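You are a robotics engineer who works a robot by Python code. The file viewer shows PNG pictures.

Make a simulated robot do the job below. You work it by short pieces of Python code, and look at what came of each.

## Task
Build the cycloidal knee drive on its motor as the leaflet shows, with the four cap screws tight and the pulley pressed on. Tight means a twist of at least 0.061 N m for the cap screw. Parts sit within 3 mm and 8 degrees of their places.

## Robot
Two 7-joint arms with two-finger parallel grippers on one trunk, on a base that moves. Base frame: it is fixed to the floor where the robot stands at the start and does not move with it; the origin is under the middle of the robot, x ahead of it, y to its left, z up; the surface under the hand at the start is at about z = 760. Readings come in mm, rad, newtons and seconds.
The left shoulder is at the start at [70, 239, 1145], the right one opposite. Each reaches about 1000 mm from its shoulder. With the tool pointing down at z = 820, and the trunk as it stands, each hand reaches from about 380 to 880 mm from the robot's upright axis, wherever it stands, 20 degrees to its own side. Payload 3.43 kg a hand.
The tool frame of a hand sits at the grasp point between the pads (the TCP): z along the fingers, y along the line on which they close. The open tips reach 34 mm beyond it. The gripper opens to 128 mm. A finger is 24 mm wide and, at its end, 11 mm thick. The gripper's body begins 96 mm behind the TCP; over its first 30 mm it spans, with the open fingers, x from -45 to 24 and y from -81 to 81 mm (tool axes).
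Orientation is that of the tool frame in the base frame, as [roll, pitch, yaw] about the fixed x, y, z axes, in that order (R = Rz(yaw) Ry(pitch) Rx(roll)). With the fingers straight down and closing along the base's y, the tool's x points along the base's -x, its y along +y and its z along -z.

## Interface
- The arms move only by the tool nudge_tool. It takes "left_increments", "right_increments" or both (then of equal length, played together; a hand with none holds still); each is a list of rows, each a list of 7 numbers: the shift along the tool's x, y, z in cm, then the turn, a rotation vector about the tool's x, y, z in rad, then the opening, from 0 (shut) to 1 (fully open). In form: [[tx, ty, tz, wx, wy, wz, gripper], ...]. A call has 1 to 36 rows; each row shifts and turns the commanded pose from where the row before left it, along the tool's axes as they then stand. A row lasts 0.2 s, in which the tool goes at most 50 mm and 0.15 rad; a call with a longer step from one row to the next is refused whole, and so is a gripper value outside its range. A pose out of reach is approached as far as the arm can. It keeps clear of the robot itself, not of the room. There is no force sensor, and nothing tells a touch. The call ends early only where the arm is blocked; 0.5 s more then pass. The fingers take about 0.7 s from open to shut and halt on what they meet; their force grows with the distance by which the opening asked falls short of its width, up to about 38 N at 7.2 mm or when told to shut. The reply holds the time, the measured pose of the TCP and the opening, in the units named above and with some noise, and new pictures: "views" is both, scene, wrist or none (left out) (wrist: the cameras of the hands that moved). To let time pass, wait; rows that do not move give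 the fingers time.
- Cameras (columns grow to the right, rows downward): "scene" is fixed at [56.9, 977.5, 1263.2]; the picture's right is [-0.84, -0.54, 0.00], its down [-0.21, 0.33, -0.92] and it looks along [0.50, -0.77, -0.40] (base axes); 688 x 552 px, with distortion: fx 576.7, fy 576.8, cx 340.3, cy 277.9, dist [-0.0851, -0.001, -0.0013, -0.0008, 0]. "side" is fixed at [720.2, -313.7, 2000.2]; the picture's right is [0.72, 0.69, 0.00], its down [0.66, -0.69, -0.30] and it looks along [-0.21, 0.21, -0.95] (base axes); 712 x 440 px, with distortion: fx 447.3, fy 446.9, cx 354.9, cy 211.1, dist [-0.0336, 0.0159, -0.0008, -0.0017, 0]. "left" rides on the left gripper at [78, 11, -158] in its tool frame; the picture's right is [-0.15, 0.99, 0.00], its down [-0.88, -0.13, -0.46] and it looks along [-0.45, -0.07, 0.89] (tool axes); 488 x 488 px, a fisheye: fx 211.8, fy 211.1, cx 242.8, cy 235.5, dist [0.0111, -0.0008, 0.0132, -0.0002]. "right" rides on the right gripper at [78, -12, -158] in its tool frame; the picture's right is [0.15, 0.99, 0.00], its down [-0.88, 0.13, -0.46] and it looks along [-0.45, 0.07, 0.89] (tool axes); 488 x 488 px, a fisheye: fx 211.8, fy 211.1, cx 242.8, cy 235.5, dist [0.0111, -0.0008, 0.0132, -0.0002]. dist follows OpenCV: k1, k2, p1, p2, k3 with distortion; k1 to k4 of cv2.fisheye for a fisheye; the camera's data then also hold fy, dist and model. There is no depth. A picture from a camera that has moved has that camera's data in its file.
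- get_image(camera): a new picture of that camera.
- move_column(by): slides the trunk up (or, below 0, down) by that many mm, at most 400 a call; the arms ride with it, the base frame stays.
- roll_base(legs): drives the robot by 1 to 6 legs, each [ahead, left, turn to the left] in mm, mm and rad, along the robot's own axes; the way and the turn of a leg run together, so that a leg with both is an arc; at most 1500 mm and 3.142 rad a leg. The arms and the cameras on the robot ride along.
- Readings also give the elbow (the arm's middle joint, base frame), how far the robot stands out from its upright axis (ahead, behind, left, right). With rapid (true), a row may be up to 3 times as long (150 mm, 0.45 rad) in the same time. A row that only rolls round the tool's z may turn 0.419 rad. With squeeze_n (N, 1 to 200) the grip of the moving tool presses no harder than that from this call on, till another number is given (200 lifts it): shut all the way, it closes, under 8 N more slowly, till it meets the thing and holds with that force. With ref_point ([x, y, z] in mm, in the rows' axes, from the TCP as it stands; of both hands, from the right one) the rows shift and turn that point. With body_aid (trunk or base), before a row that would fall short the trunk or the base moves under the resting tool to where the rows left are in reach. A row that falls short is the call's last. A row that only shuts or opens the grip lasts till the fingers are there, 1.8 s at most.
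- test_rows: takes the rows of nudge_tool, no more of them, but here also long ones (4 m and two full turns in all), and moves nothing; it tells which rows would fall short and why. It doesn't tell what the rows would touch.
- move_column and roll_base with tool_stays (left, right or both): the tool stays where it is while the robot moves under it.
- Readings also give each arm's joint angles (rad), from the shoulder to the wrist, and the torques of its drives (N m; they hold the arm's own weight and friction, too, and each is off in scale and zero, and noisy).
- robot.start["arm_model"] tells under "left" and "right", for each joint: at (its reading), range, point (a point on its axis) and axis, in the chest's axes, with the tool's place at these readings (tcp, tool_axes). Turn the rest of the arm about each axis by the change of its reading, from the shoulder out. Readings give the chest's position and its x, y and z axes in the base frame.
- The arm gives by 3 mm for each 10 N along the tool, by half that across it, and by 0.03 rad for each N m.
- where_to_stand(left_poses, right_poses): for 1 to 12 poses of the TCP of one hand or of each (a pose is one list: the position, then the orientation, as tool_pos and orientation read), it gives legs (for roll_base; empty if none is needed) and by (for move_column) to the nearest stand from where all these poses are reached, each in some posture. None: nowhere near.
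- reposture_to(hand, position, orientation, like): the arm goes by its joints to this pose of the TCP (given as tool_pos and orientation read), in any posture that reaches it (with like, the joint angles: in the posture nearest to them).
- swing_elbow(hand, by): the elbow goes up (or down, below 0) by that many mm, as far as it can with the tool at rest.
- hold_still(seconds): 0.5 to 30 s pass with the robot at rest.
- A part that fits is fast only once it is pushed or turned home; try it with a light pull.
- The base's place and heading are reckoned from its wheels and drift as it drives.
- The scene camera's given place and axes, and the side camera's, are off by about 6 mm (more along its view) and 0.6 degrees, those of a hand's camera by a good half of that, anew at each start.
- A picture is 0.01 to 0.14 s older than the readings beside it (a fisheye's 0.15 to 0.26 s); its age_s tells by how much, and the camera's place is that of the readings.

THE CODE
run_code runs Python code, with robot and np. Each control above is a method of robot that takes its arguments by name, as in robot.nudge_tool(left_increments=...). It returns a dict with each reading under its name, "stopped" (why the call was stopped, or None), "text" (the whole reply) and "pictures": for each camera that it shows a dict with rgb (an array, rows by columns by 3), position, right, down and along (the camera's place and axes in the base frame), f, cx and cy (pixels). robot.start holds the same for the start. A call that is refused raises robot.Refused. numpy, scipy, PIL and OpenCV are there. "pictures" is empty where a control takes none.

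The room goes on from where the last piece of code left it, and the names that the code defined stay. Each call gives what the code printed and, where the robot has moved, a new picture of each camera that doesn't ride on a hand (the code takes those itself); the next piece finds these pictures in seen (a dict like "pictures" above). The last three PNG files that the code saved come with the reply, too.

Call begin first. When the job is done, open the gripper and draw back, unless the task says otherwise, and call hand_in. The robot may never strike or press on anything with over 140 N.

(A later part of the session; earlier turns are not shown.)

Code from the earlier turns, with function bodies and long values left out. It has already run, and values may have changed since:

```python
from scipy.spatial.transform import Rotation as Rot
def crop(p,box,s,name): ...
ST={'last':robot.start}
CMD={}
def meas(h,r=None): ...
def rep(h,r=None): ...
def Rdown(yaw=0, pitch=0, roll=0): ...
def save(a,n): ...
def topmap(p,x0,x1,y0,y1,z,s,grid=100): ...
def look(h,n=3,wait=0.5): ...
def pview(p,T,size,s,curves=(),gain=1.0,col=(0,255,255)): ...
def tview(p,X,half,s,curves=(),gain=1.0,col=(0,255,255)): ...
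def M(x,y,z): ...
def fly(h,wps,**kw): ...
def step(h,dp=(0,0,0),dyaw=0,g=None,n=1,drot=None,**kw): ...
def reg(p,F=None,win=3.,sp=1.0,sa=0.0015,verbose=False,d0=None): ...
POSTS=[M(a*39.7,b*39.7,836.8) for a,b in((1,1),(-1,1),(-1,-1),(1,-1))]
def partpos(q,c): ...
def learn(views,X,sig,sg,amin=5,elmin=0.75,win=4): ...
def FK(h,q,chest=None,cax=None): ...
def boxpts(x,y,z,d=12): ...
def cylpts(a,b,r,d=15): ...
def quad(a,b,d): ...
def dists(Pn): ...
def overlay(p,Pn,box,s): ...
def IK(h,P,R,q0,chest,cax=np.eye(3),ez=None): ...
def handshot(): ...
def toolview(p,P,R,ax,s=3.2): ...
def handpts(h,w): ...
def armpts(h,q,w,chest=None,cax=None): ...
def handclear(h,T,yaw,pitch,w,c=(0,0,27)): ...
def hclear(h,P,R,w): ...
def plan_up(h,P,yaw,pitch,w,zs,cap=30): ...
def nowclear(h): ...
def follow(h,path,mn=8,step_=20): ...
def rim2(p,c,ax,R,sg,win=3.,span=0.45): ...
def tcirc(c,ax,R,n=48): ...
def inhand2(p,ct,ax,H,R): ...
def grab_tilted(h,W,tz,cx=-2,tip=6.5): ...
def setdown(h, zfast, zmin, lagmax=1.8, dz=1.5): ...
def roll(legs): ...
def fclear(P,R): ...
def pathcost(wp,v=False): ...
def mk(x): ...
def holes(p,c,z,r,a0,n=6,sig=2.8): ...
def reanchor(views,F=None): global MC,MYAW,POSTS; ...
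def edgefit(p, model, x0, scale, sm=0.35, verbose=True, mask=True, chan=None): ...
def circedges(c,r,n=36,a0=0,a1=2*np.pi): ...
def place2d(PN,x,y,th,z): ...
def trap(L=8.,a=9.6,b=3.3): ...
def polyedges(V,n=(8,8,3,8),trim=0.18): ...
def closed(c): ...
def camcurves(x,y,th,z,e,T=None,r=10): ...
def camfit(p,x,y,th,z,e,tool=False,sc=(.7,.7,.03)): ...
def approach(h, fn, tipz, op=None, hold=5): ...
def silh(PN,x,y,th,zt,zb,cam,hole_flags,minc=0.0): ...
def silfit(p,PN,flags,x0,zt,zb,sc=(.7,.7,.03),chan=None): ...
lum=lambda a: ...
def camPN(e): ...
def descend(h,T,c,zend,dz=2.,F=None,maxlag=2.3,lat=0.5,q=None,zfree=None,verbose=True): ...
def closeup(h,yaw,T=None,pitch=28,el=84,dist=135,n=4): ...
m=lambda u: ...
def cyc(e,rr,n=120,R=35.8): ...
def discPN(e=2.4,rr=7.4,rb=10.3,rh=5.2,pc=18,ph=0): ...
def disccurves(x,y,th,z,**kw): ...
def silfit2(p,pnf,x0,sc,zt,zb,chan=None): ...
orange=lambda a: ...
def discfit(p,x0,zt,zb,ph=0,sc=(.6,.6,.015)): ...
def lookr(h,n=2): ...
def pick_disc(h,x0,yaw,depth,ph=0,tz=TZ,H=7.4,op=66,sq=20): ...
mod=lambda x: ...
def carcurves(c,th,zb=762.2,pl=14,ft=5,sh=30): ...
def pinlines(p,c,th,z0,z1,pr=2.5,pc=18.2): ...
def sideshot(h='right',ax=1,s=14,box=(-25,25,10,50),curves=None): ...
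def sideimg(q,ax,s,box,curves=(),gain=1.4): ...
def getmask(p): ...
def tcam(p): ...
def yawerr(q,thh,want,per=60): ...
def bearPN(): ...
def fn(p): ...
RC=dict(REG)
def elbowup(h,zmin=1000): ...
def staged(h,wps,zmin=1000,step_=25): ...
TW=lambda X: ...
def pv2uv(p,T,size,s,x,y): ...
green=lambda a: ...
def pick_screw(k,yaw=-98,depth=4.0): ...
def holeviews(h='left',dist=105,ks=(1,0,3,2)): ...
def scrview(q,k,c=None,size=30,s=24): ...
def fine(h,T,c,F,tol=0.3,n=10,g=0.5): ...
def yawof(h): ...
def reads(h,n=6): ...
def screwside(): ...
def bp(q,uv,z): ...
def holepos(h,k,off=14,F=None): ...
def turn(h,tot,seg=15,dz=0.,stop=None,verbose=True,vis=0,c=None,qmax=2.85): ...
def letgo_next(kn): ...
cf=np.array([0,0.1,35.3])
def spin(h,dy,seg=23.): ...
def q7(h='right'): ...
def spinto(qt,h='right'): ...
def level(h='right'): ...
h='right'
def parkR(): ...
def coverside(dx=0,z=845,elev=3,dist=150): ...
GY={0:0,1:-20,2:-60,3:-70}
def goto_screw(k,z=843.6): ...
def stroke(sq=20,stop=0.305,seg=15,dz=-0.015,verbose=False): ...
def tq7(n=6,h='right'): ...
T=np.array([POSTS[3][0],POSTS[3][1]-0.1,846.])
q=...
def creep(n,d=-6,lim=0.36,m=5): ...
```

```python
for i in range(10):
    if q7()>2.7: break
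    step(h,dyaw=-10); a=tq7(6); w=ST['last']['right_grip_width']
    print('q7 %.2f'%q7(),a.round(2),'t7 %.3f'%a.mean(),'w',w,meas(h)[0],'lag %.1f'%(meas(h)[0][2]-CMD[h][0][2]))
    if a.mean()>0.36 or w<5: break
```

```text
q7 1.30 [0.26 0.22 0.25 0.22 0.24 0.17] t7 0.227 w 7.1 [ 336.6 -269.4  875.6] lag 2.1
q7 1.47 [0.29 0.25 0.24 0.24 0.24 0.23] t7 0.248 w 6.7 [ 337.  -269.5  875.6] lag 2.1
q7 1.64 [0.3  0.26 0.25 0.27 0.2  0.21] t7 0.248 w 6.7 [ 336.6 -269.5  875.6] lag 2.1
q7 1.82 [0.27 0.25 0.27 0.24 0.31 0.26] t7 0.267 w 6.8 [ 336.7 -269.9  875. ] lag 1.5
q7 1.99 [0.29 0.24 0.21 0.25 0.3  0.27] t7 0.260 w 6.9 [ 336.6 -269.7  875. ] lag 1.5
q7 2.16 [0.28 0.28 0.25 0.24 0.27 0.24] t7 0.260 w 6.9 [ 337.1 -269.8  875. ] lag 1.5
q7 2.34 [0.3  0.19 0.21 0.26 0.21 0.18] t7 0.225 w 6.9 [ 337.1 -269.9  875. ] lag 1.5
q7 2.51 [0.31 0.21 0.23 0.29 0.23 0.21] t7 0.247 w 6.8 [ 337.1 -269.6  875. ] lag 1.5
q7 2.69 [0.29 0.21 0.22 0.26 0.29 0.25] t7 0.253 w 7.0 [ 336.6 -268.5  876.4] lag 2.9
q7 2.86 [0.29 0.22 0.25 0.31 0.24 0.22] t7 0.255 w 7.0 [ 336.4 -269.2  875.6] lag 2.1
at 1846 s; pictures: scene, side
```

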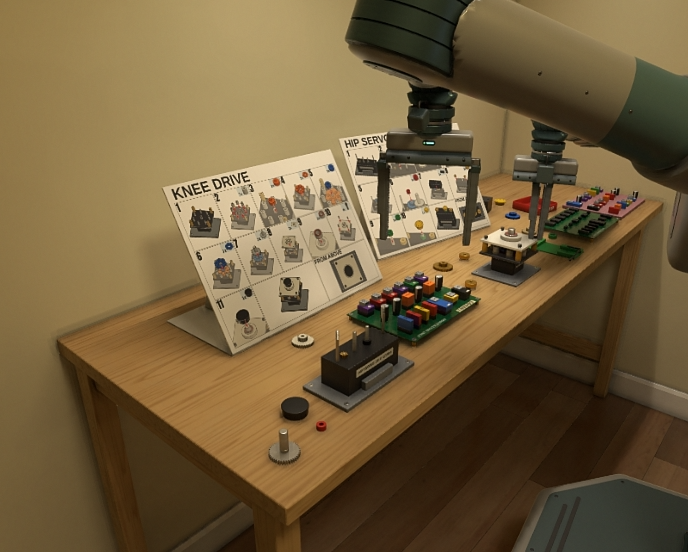

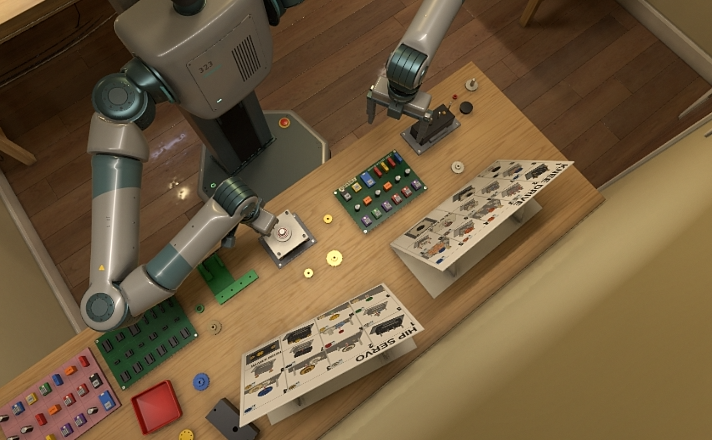

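```python
z0=meas(h)[0][2]; t0=np.array(ST['last']['right_joint torques'])
for i in range(9):
    step(h,(0,0,1.5)); a=meas(h)[0][2]; ST['last']=robot.hold_still(seconds=0.5); P=meas(h)[0]; w=ST['last']['right_grip_width']
    print('cmd %.1f fk %.1f %.1f lag %.1f'%(CMD[h][0][2],a,P[2],P[2]-CMD[h][0][2]),'w',w,(np.array(ST['last']['right_joint torques'])-t0).round(1))
    if w<5.5 or P[2]-z0>2.5: break
lag=meas(h)[0][2]-CMD[h][0][2]
if lag<-2: step(h,(0,0,lag),n=2)
step(h,g=0.14); step(h); rep(h)
```

```text
cmd 875.0 fk 875.6 875.6 lag 0.6 w 7.0 [ 1.1  0.   0.6  0.6 -0.2  0.4  0. ]
cmd 876.5 fk 875.6 875.6 lag -0.9 w 7.0 [ 2.7  0.1  2.1  0.4 -0.1  0.4 -0. ]
cmd 878.0 fk 875.6 875.6 lag -2.4 w 7.0 [ 5.8  0.5  4.8  0.7 -0.2  0.5  0.1]
cmd 879.5 fk 875.6 875.7 lag -3.8 w 7.0 [ 7.8 -0.2  5.7  0.8 -0.2  0.8  0. ]
cmd 881.0 fk 875.7 875.7 lag -5.3 w 7.0 [ 9.4 -0.1  6.6  1.  -0.4  0.9  0. ]
cmd 882.5 fk 875.5 875.6 lag -6.9 w 6.0 [11.4 -0.1  8.   0.3 -0.3  0.7  0.1]
cmd 884.0 fk 886.0 885.7 lag 1.7 w 0.0 [ 0.3  0.  -0.2 -0.9 -0.4  0.5 -0. ]
right t 1853.1 pos [ 335.8 -268.3  884.7] err [-1.7 -1.8  0.7] aerr [ 0.004 -0.003  0.001] w 18.2 q [1.265, 0.853, -1.255, 2.47, -1.637, 1.773, 2.866]
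at 1853 s; pictures: scene, side
```

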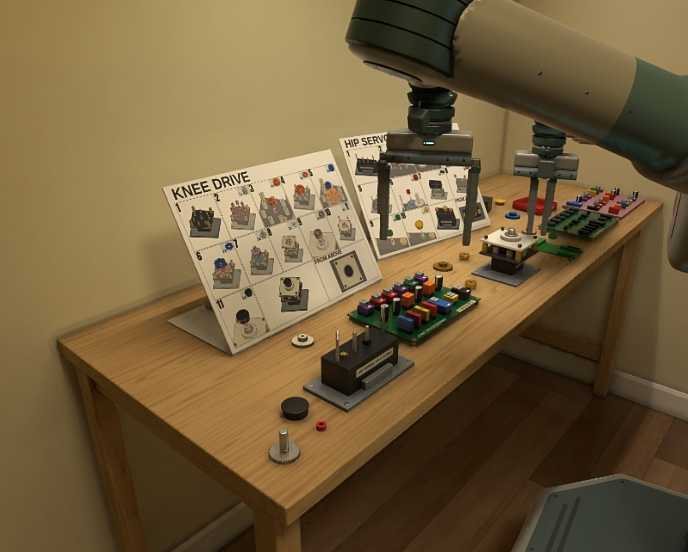

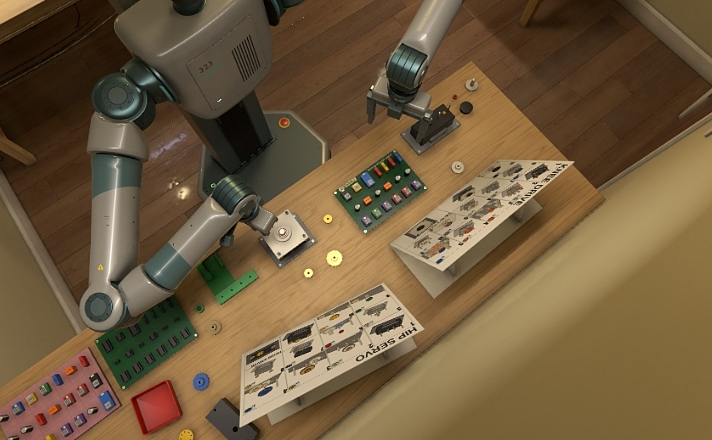

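```python
def slow(a,n=5,h='right'):
    p,R,g=CMD[h]; t0=ST['last']['t']
    r=robot.nudge_tool(**{h+'_increments':[[0.,0.,0.,0.,0.,float(a),g]]*n}); ST['last']=r
    CMD[h]=[p,R@Rot.from_rotvec([0,0,a*n]).as_matrix(),g]
    assert not r['stopped']
    return r[h+'_joint torques'][6], r['t']-t0-0.2*n
spinto(-0.6); spin(h,-10)
BASE={}
for a in (0.002,0.005,0.01,0.02):
    o=np.array([slow(a,4) for i in range(8)]); BASE[a]=o[:,0].mean(); print(a,o[:,0].round(2),o[:,0].mean().round(3),'extra time',o[:,1].round(2))
print(q7(),yawof(h))
```

```text
0.002 [0.28 0.24 0.26 0.2  0.24 0.2  0.25 0.28] 0.244 extra time [ 0.5 -0.   0.4  0.1  0.1  0.3  0.1  0.3]
0.005 [0.26 0.26 0.22 0.25 0.26 0.23 0.23 0.25] 0.245 extra time [0.4 0.1 0.6 0.1 0.4 0.1 0.2 0.3]
0.01 [0.19 0.27 0.22 0.24 0.27 0.2  0.18 0.23] 0.225 extra time [0.6 0.2 0.1 0.2 0.5 0.3 0.4 0.1]
0.02 [0.27 0.29 0.23 0.27 0.25 0.27 0.24 0.25] 0.259 extra time [0.5 0.3 0.2 0.6 0.4 0.3 0.3 0.2]
0.754 -133.251031151158
at 1892 s; pictures: scene, side
```

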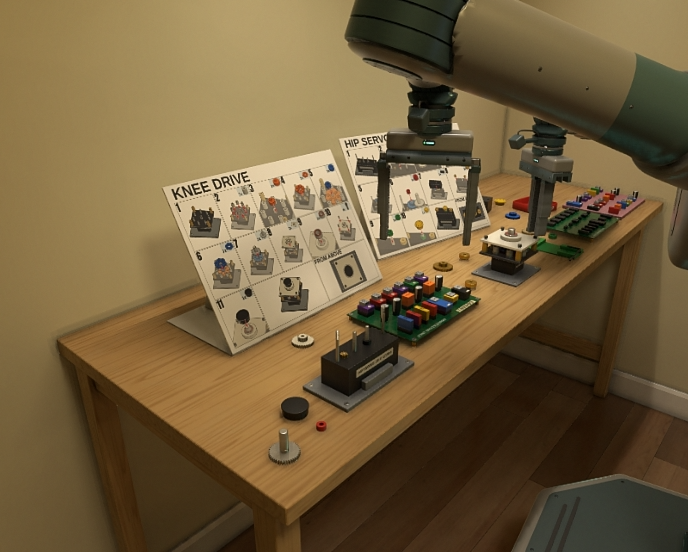

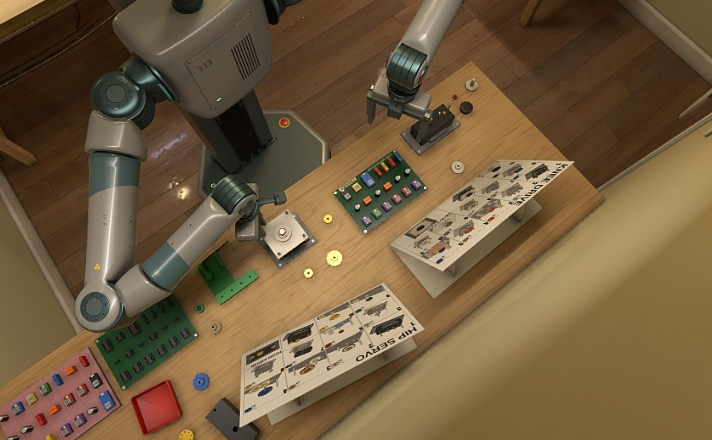

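```python
def touchgrip(k,yaw=None):
    h='right'
    yaw=GY[k] if yaw is None else yaw
    d=(yaw-yawof(h)+180)%360-180
    if q7()-np.radians(d)>2.9: d+=360
    if abs(d)>1: spin(h,d,seg=15)
    T=np.array([POSTS[k][0],POSTS[k][1]-0.1,845.5])
    q=reg(look(h,2,0.5),RC); e=T-partpos(q,cf); assert np.linalg.norm(e[:2])<4 and -16<e[2]<5
    if e[2]<-3: step(h,(e[0],e[1],e[2]+2),n=2)
    q,e=fine(h,T,cf,RC,tol=0.45,n=5)
    t0=np.mean([robot.hold_still(seconds=0.5)['right_joint torques'] for i in range(2)],0); zs=[]
    for i in range(9):
        step(h,(0,0,-1.0)); q=reg(look(h,1,0),RC); z=partpos(q,cf)[2]; dt=np.array(ST['last']['right_joint torques'])-t0; zs.append((round(z,1),meas(h)[0][2],round(dt[0],1)))
        if dt[0]<-2.6 and z<843.5: break
    print('touch',zs); zt=meas(h)[0][2]
    step(h,(0,0,1.6)); return zt
zt=touchgrip(3)
step(h,g=0.0,squeeze_n=200); ST['last']=robot.hold_still(seconds=0.8); print('w',ST['last']['right_grip_width'],'fk',meas(h)[0],CMD[h][0][2])
spin(h,-5)
for a in (0.002,0.005,0.01,0.02):
    o=np.array([slow(a,4) for i in range(10)]); print(a,o[:,0].round(2),o[:,0].mean().round(3),'extra time',o[:,1].round(2),'w',ST['last']['right_grip_width'],meas(h)[0][2]-zt)
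    if ST['last']['right_grip_width']<5: break
```

```text
e [-0.15 -0.01 -1.44] 6
  e [ 0.54 -0.77 -0.72] 6
  e [ 0.03  0.39 -0.84] 6
touch [(np.float64(845.7), np.float64(878.2), np.float64(-0.6)), (np.float64(845.1), np.float64(877.2), np.float64(-0.6)), (np.float64(843.9), np.float64(876.6), np.float64(-0.6)), (np.float64(842.2), np.float64(874.1), np.float64(-0.1)), (np.float64(842.3), np.float64(874.1), np.float64(-1.3)), (np.float64(842.1), np.float64(874.1), np.float64(-1.9)), (np.float64(841.7), np.float64(874.0), np.float64(-3.9))]
w 6.8 fk [ 337.4 -269.2  874.5] 871.7635781561108
0.002 [0.3  0.32 0.31 0.32 0.35 0.37 0.29 0.3  0.35 0.36] 0.327 extra time [-0.   0.1  0.1  0.1  0.3  0.3 -0.   0.1  0.1  0.3] w 6.8 0.39999999999997726
0.005 [0.36 0.39 0.33 0.45 0.36 0.34 0.34 0.39 0.36 0.38] 0.37 extra time [ 0.2  0.3  0.2  0.2  0.2 -0.   0.1  0.2  0.1  0.3] w 7.1 0.39999999999997726
0.01 [0.32 0.31 0.37 0.4  0.38 0.37 0.4  0.34 0.37 0.31] 0.357 extra time [0.2 0.2 0.3 0.3 0.3 0.2 0.2 0.3 0.2 0.4] w 7.1 0.39999999999997726
0.02 [0.34 0.35 0.23 0.3  0.27 0.33 0.28 0.32 0.29 0.32] 0.303 extra time [0.3 0.3 0.4 0.4 0.4 0.5 0.5 0.5 0.3 0.3] w 7.1 0.6000000000000227
at 1946 s; pictures: scene, side
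```

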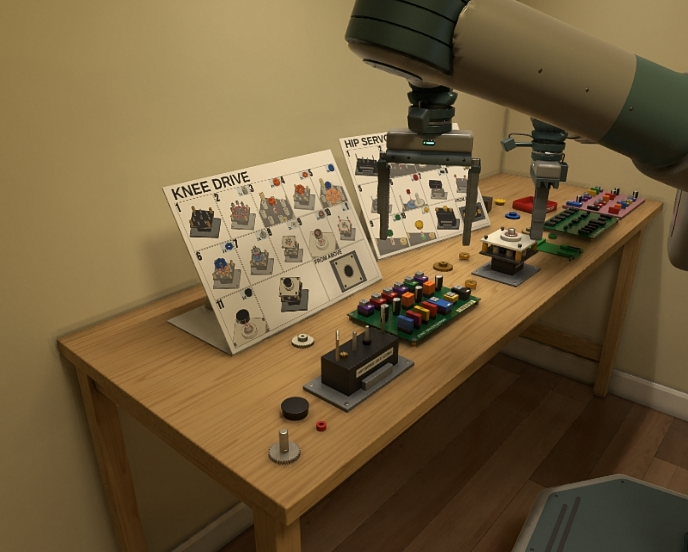

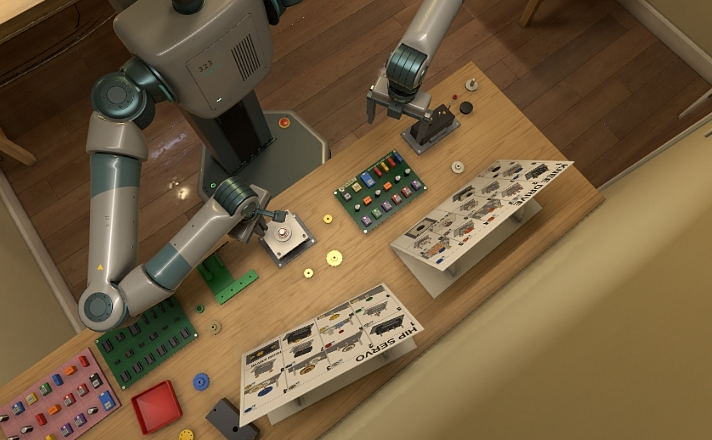

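```python
step(h,(0,0,2.2)); print(meas(h)[0][2]-zt,meas(h)[0][2]-CMD[h][0][2],ST['last']['right_joint torques'])
o=[]
for i in range(14):
    o.append(slow(0.005,4)[0])
    if ST['last']['right_grip_width']<5.5: break
print(np.round(o,2),np.mean(o[1:]).round(3),'w',ST['last']['right_grip_width'],meas(h)[0][2]-zt,meas(h)[0][2]-CMD[h][0][2])
step(h,g=0.14); step(h)
o=[slow(0.005,4)[0] for i in range(10)]; print('open',np.round(o,2),np.mean(o).round(3),meas(h)[0][2]-zt)
```

```text
0.6000000000000227 0.6364218438891385 [26.62, 3.06, 11.48, 0.78, 0.32, -0.76, 0.23]
[0.29 0.29 0.28 0.3  0.31 0.31 0.3  0.31 0.28 0.32 0.3  0.31 0.31 0.31] 0.302 w 7.2 0.0 0.036421843889115735
open [0.25 0.22 0.25 0.24 0.25 0.24 0.2  0.25 0.23 0.27] 0.24 1.8999999999999773
at 1972 s; pictures: scene, side
```

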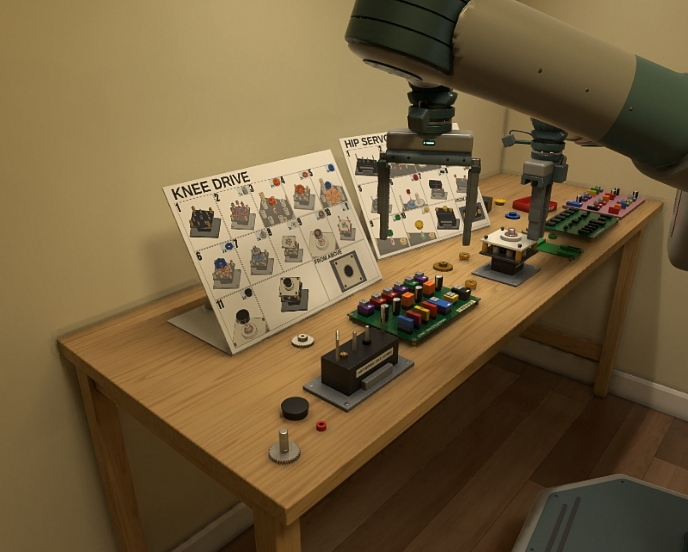

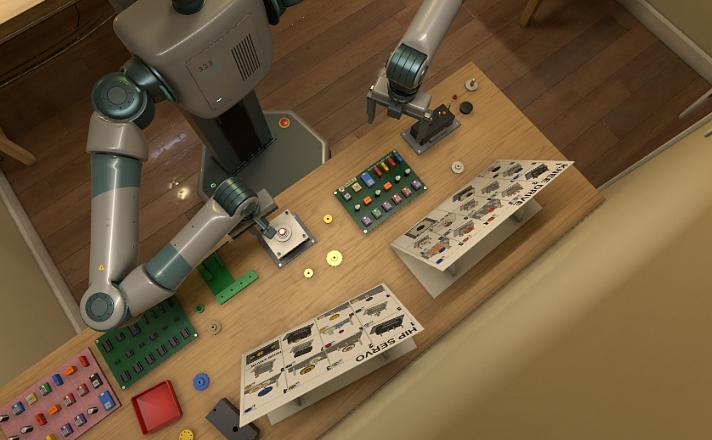

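```python
step(h,(0,0,6),n=2)
zt=touchgrip(3); step(h,(0,0,2.0)); print('lag',meas(h)[0][2]-CMD[h][0][2],meas(h)[0][2]-zt)
for sq in (200,14,25,200):
    step(h,g=0.1); step(h,g=0.0,squeeze_n=sq); ST['last']=robot.hold_still(seconds=1.0); w0=ST['last']['right_grip_width']
    o=[];W=[]
    for i in range(24 if sq==200 else 12):
        o.append(slow(0.007,4)[0]); W.append(ST['last']['right_grip_width'])
        if W[-1]<5.5: break
    print(sq,'w',w0,min(W),max(W),np.round(o,2).tolist(),'mean',np.mean(o[1:]).round(3),'dz %.1f lag %.1f'%(meas(h)[0][2]-zt,meas(h)[0][2]-CMD[h][0][2]))
    if W[-1]<5.5: step(h,(0,0,8)); break
step(h,g=0.14,squeeze_n=200); step(h)
```

```text
e [-0.22 -0.96 -3.27] 6
  e [-0.54  0.61 -0.92] 6
  e [-0.18  0.21 -0.87] 6
touch [(np.float64(845.0), np.float64(876.5), np.float64(-0.7)), (np.float64(843.9), np.float64(876.1), np.float64(-0.8)), (np.float64(843.2), np.float64(876.0), np.float64(-0.6)), (np.float64(841.4), np.float64(874.3), np.float64(-1.7)), (np.float64(841.6), np.float64(874.3), np.float64(-2.4)), (np.float64(841.6), np.float64(874.3), np.float64(-1.0)), (np.float64(841.4), np.float64(874.3), np.float64(-3.1))]
lag 0.8141910604548457 0.0
200 w 6.8 6.5 7.1 [0.27, 0.25, 0.29, 0.28, 0.27, 0.26, 0.24, 0.27, 0.26, 0.31, 0.29, 0.29, 0.31, 0.28, 0.32, 0.32, 0.29, 0.32, 0.3, 0.29, 0.28, 0.22, 0.28, 0.31] mean 0.284 dz 0.3 lag 1.1
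14 w 7.5 7.5 7.6 [0.26, 0.28, 0.27, 0.27, 0.26, 0.25, 0.26, 0.26, 0.25, 0.23, 0.26, 0.26] mean 0.259 dz 0.5 lag 1.3
25 w 7.0 6.7 7.0 [0.25, 0.26, 0.23, 0.26, 0.28, 0.26, 0.28, 0.28, 0.31, 0.28, 0.28, 0.23] mean 0.268 dz 0.4 lag 1.2
200 w 6.9 6.9 7.1 [0.3, 0.27, 0.3, 0.31, 0.31, 0.32, 0.3, 0.29, 0.26, 0.31, 0.31, 0.3, 0.3, 0.26, 0.25, 0.29, 0.27, 0.3, 0.29, 0.28, 0.26, 0.24, 0.26, 0.2] mean 0.282 dz 0.7 lag 1.5
at 2069 s; pictures: scene, side
```

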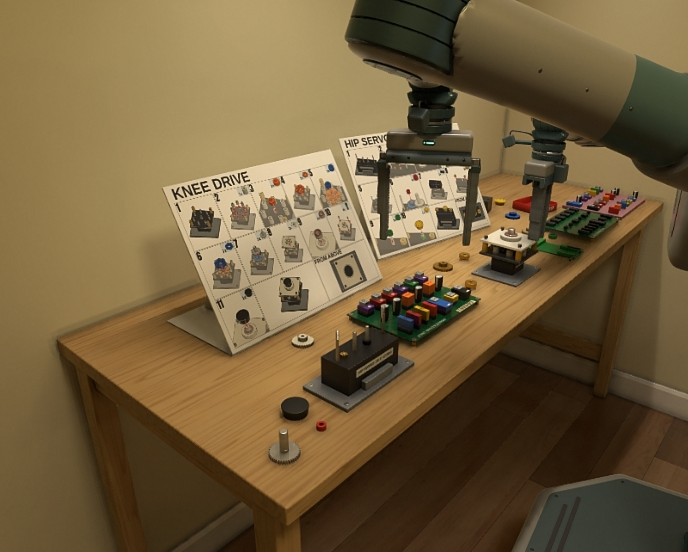

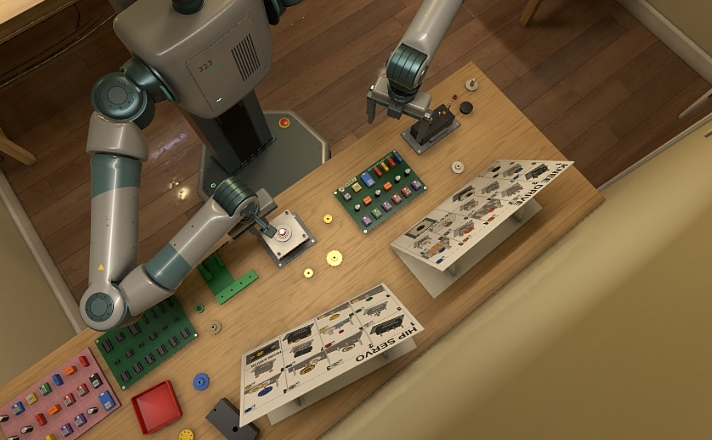

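```python
def fstroke(k):
    h='right'
    d=(GY[k]-yawof(h)+180)%360-180
    if q7()-np.radians(d)>2.9: d+=360
    if abs(d)>1: spin(h,d,seg=15)
    T=np.array([POSTS[k][0],POSTS[k][1]-0.1,843.2])
    for i in range(4):
        q=reg(look(h,1,0.5),RC); e=T-partpos(q,cf); assert np.linalg.norm(e[:2])<4 and -12<e[2]<5
        if np.hypot(e[0],e[1])<0.8 and abs(e[2])<0.6: break
        if i<3: step(h,e*0.7)
    spinto(-2.75); step(h,g=0.0,squeeze_n=200); ST['last']=robot.hold_still(seconds=0.5); W=[ST['last'][h+'_grip_width']]; Z=[meas(h)[0][2]]; t=[]
    for j in range(3):
        spin(h,-104,seg=15); W.append(ST['last'][h+'_grip_width']); Z.append(meas(h)[0][2])
        if W[-1]<5: break
        t.append(np.mean([slow(0.005,3)[0] for _ in range(2)]))
    print('e',e.round(1),'w',W,'z',np.round(Z,1).tolist(),'t',np.round(t,2).tolist())
    if W[-1]<5: step(h,(0,0,8),n=2)
    step(h,g=0.14); step(h)
    return W,t
q=goto_screw(1)
for i in range(6): fstroke(1)
```

```text
servo e [-0.74 -0.97 -5.69] d [-1.5 -0.4  0.2] nf 5 rms 0.19 tilt [ 1. -2.]
 servo e [-0.15  0.37 -0.65] d [-0.6  1.  -1.4] nf 5 rms 0.23 tilt [ 1. -2.]
  e [-0.6   0.76 -4.89] 4
  e [ 0.35  0.47 -1.76] 4
  e [-0.3   0.48  1.04] 4
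  e [ 0.29  0.15 -0.47] 4
e [-0.1 -0.5 -0.3] w [7.0, 7.0, 7.0, 7.0] z [876.9, 875.2, 875.1, 876.1] t [0.26, 0.26, 0.26]
e [-0.6  0.2 -1.4] w [6.9, 6.9, 6.9, 6.9] z [876.2, 876.1, 875.8, 876.7] t [0.26, 0.25, 0.24]
e [ 0.6 -0.4  0.2] w [7.0, 7.0, 7.0, 7.0] z [875.4, 875.2, 875.3, 875.2] t [0.26, 0.26, 0.24]
e [-0.3 -0.6  0.1] w [6.9, 6.9, 6.7, 6.7] z [874.9, 876.2, 874.5, 874.4] t [0.24, 0.26, 0.24]
e [0.5 0.1 0. ] w [6.9, 6.9, 6.5, 7.1] z [875.7, 876.4, 874.5, 876.3] t [0.24, 0.28, 0.28]
e [ 0.   0.1 -0.1] w [7.2, 6.9, 7.1, 6.9] z [875.4, 875.3, 875.3, 875.2] t [0.26, 0.27, 0.28]
at 2204 s; pictures: scene, side
```

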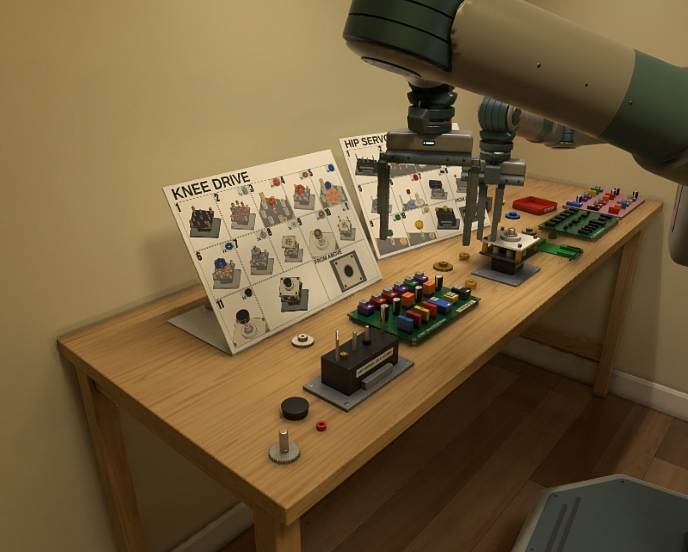

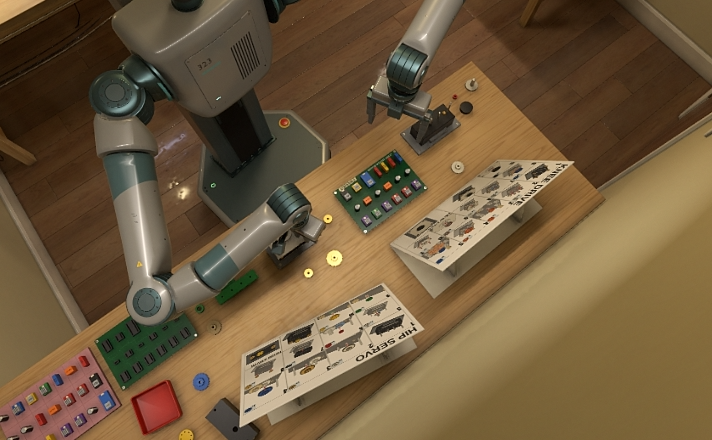

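```python
for k in (0,2):
    q=goto_screw(k)
    for i in range(5): fstroke(k)
step(h,(0,0,50),n=4); spinto(0.); parkR()
SD=coverside(z=840,elev=6)
save(np.vstack([pview(SD,M(-20,0,843),(130,40),10,gain=1.5),np.hstack([pview(SD,[POSTS[k][0],POSTS[k][1],845],(20,20),16,gain=1.5) for k in (1,0,3,2)]+[np.zeros((320,20,3),np.uint8)])]),'a.png')
```

```text
servo e [ 0.05  0.09 -6.6 ] d [-1.5 -0.5  0.6] nf 5 rms 0.18 tilt [3. 4.]
 servo e [-0.84  0.64 -0.32] d [-1.  -0.8  0.6] nf 5 rms 0.18 tilt [4. 4.]
 servo e [ 0.18 -0.34  0.49] d [-1.  -0.3 -0. ] nf 5 rms 0.18 tilt [2. 4.]
  e [ 0.23 -1.11 -4.21] 5
  e [ 0.49  0.46 -0.56] 5
  e [ 0.42  0.27 -0.43] 5
  e [ 0.46  0.24 -0.45] 5
  e [-0.28 -0.16  0.4 ] 5
e [-0.1 -0.1 -0.1] w [6.7, 6.7, 6.7, 6.7] z [877.4, 876.0, 875.8, 874.2] t [0.25, 0.24, 0.24]
e [ 0.2 -0.2 -0.1] w [7.0, 6.9, 6.8, 6.8] z [875.3, 875.8, 875.0, 875.1] t [0.23, 0.26, 0.24]
e [-0.5  0.3 -0.3] w [6.9, 7.0, 7.1, 7.1] z [875.2, 875.0, 875.2, 873.5] t [0.24, 0.24, 0.24]
e [-0.2 -0.5 -0.3] w [7.2, 7.2, 6.3, 6.3] z [875.8, 875.1, 875.7, 875.4] t [0.26, 0.24, 0.26]
e [ 0.  -0.2  0.1] w [7.0, 7.1, 7.0, 6.7] z [874.4, 874.4, 875.1, 874.8] t [0.25, 0.28, 0.29]
 servo e [-0.67 -0.22 -5.87] d [-1.   0.8 -0.8] nf 6 rms 0.2 tilt [-3. -5.]
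 servo e [-0.98  0.5  -0.7 ] d [-0.8  0.1 -1.3] nf 6 rms 0.21 tilt [-4. -4.]
 servo e [ 0.43  0.38 -0.64] d [-0.2  0.8 -0.8] nf 6 rms 0.18 tilt [-5. -4.]
  e [ 0.42  0.36 -4.88] 6
  e [ 0.18  0.6  -1.23] 6
  e [-0.19  0.11  0.09] 6
e [ 0.1 -0.2 -0.5] w [7.0, 7.0, 7.2, 6.8] z [876.0, 875.8, 875.2, 875.4] t [0.25, 0.27, 0.22]
e [ 0.2 -0.6  0.4] w [7.2, 7.2, 7.1, 6.6] z [877.2, 875.9, 875.7, 875.5] t [0.25, 0.26, 0.24]
e [ 0.2 -0.7 -0. ] w [7.2, 7.1, 6.5, 6.5] z [876.3, 876.3, 876.7, 876.6] t [0.27, 0.24, 0.2]
e [-0.5  0.  -0.1] w [6.9, 6.9, 6.7, 6.7] z [875.3, 876.5, 875.7, 875.5] t [0.26, 0.26, 0.26]
e [-0.1 -0.5 -0.5] w [6.5, 6.0, 6.6, 6.7] z [876.8, 876.7, 876.5, 876.0] t [0.29, 0.28, 0.32]
cam [406.626 -88.292 852.101] tip [ 362.464 -286.794  859.118]
elbow 989.6 -> [406.7, 292.7, 1034.6]
[409.7, 289.7, 1037.0]
at 2458 s; pictures: scene, side, a.png
```

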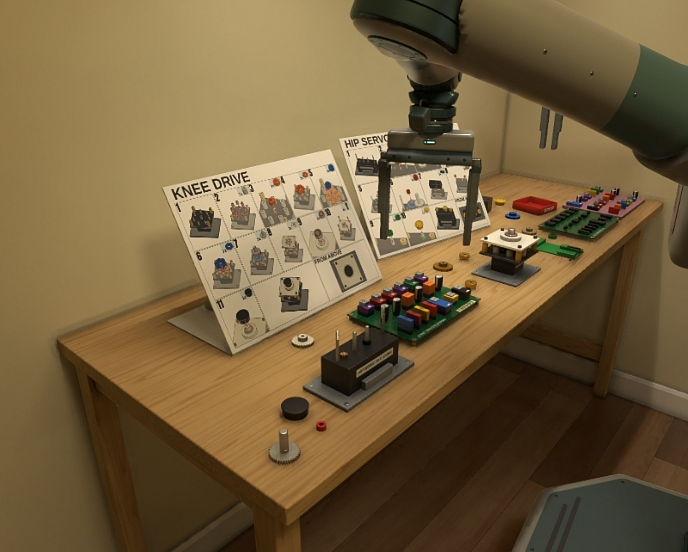

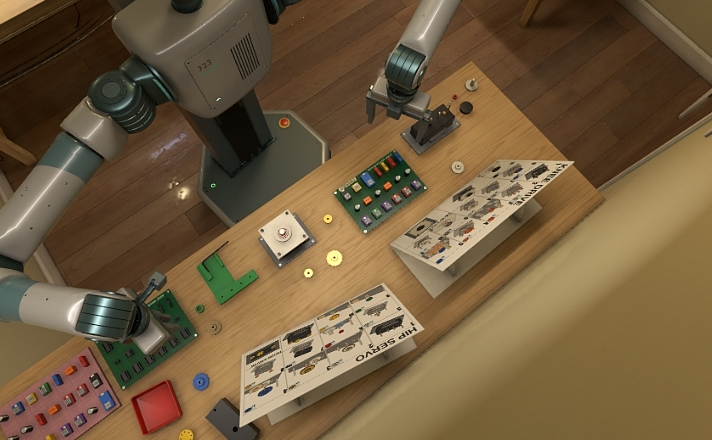

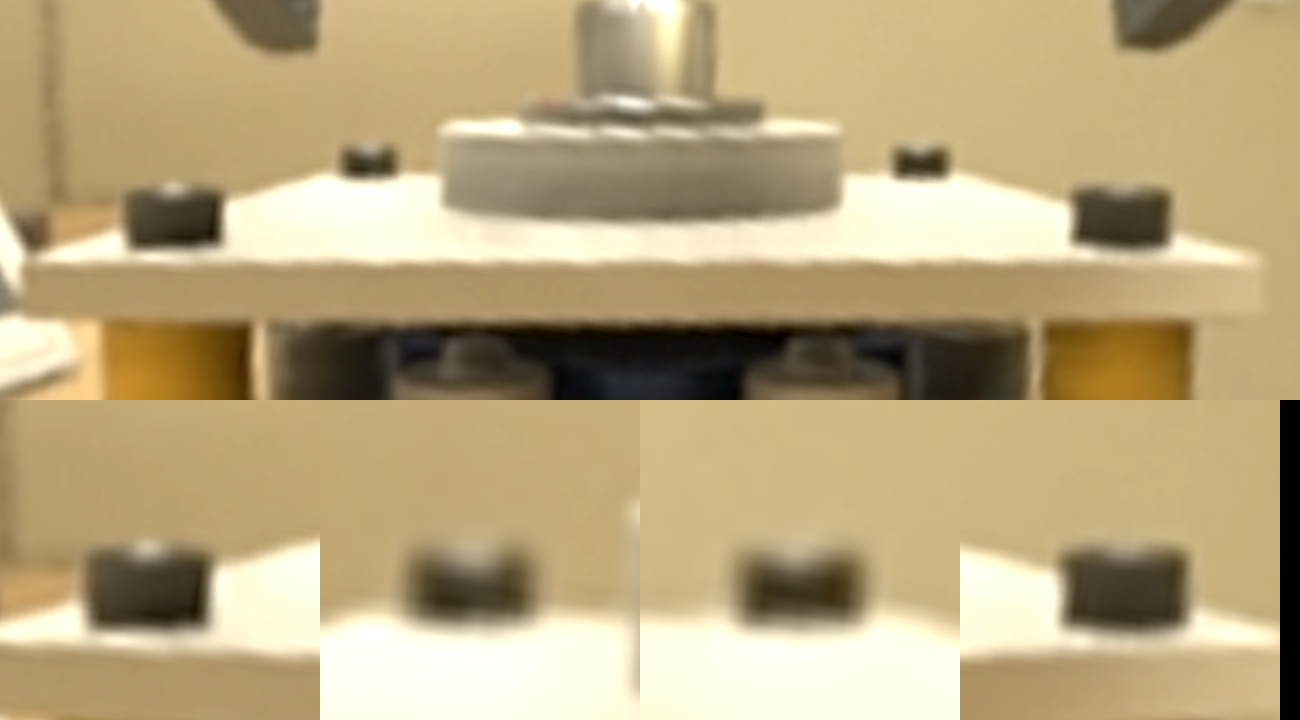

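```python
KC=np.array([272.,-410,775])
KV=[]
fly('right',[((330,-450,930),Rdown(-98),0.9)])
for P,y in (((275,-480,860),-98),((330,-420,860),-8),((275,-350,880),82)):
    if y==82: fly('right',[((300,-400,900),Rdown(30))])
    fly('right',[(P,Rdown(y))]); p=look('right',4); q=reg(p,RC,verbose=True); KV.append(p if q is None or q['nf']<4 else q)
fly('right',[((320,-420,930),Rdown(0))]); fly('right',[(None,Rdown(-90))])
save(np.hstack([tview(v,[285,-410,775],65,4,gain=1.6) for v in KV]),'a.png')
topmap(KV[0],230,340,-470,-340,775,8,10).save('b.png')
```

```text
reg: few features ['m0']
reg [-1.177 -2.988  1.263] [ 0.544  0.06  -1.287] rms 0.28 ['m0', 'm1']
Traceback (most recent call last):
  File "code161", line 6, in <module>
    fly('right',[(P,Rdown(y))]); p=look('right',4); q=reg(p,RC,verbose=True); KV.append(p if q is None or q['nf']<4 else q)
    ~~~^^^^^^^^^^^^^^^^^^^^^^^^
  File "code25", line 4, in fly
    go(h,wps,**kw); settle(h,1,1.5,0.008)
    ~~^^^^^^^^^^^^
  File "code12", line 12, in go
    if 'every row is in reach' not in t: raise RuntimeError('REACH: '+t)
                                         ^^^^^^^^^^^^^^^^^^^^^^^^^^^^^^^
RuntimeError: REACH: right hand would fall short: row 1, 2, 3, 5, 7 (row 1: joint 4 at its end (1 is at the shoulder); short by 5.0 mm and 0.07 rad; the last pose is in reach with the trunk moved by 150.0 mm; with body_aid the robot looks for a place from which the rows are in reach)
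at 2470 s; pictures: scene, side
```

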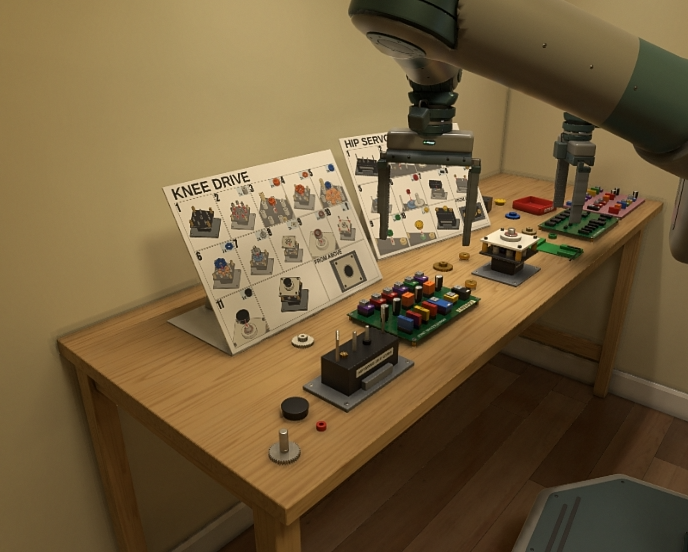

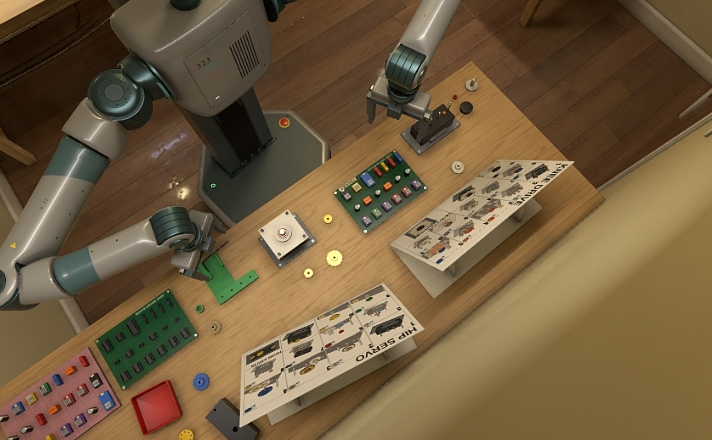

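```python
rep('right')
save(np.hstack([tview(v,[285,-410,775],65,5,gain=1.8) for v in KV]),'a.png')
topmap(KV[0],230,340,-470,-340,775,8,10).save('b.png')
print([v['position'] for v in KV])
crop(KV[1],(100,40,400,340),3.5,'c.png')
```

```text
right t 2469.8 pos [ 303.4 -400.   900.2] err [3.4 0.  0.2] aerr [ 0.001  0.006 -0.003] w 115.6 q [1.246, 1.293, -1.251, 2.515, -1.614, 1.648, -2.459] 
[array([ 274.296, -405.218, 1019.48 ]), array([ 254.816, -419.011, 1018.308])]
at 2470 s; pictures: a.png, b.png, c.png
```

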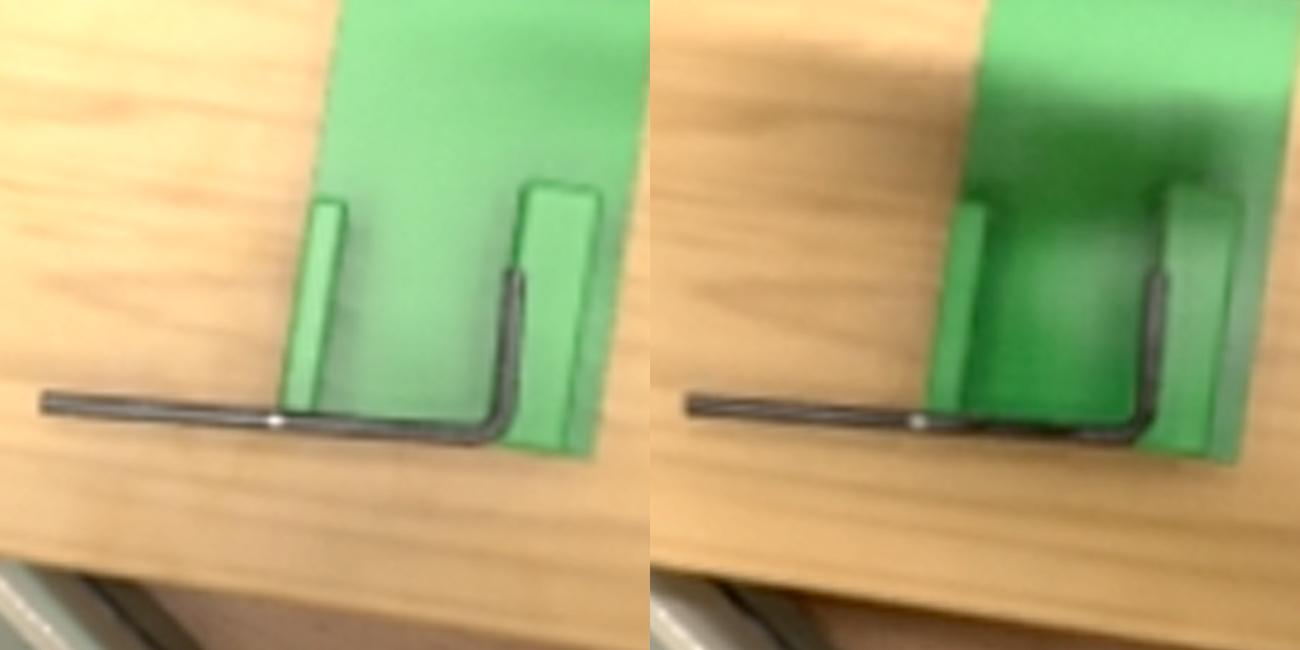

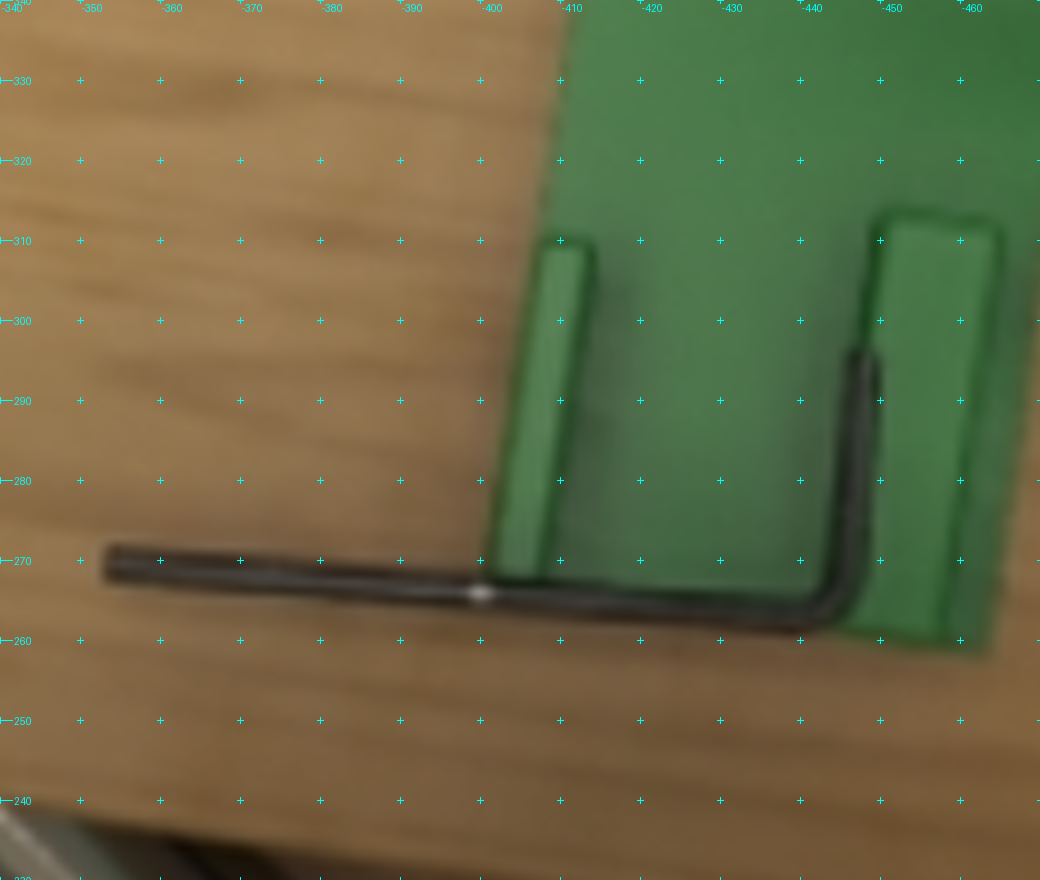

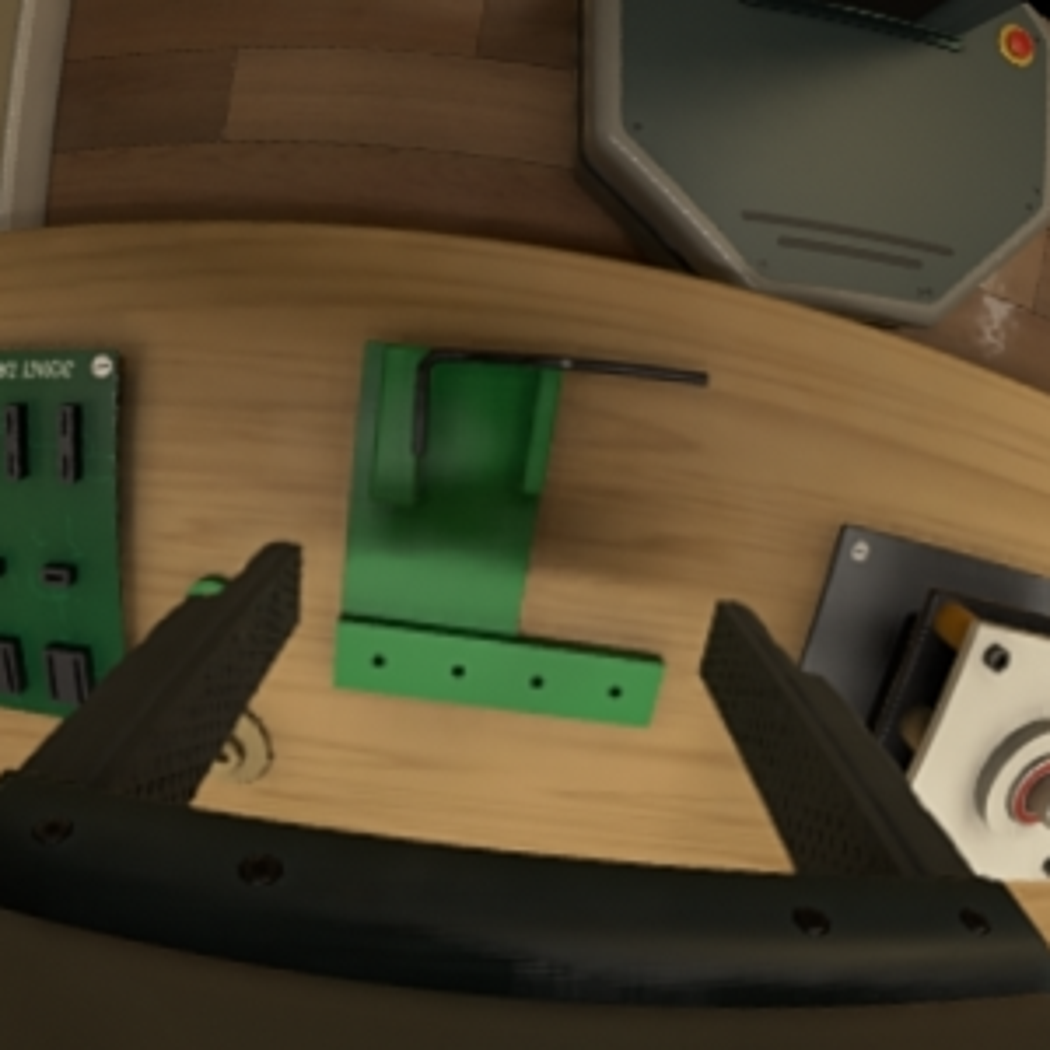

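```python
p0=robot.start['pictures']; print(p0.keys())
fly('right',[((340,-420,930),Rdown(0))]); fly('right',[((400,-560,1020),Rdown(-90))])
now=robot.get_image(camera='side')['pictures']['side']
a=np.array(crop(p0['side'],(185,230,275,320),8,'a.png')); b=np.array(crop(now,(185,230,275,320),8,'a.png')); save(np.hstack([a,b]),'a.png')
crop(p0['right'],(0,0,488,488),2,'b.png')
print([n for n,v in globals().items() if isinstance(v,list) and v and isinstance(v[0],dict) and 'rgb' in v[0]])
```

```text
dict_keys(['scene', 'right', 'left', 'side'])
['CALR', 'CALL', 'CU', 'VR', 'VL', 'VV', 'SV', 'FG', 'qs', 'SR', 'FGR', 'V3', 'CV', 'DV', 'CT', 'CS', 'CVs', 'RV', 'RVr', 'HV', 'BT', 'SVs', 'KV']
at 2476 s; pictures: scene, side, a.png, b.png
```

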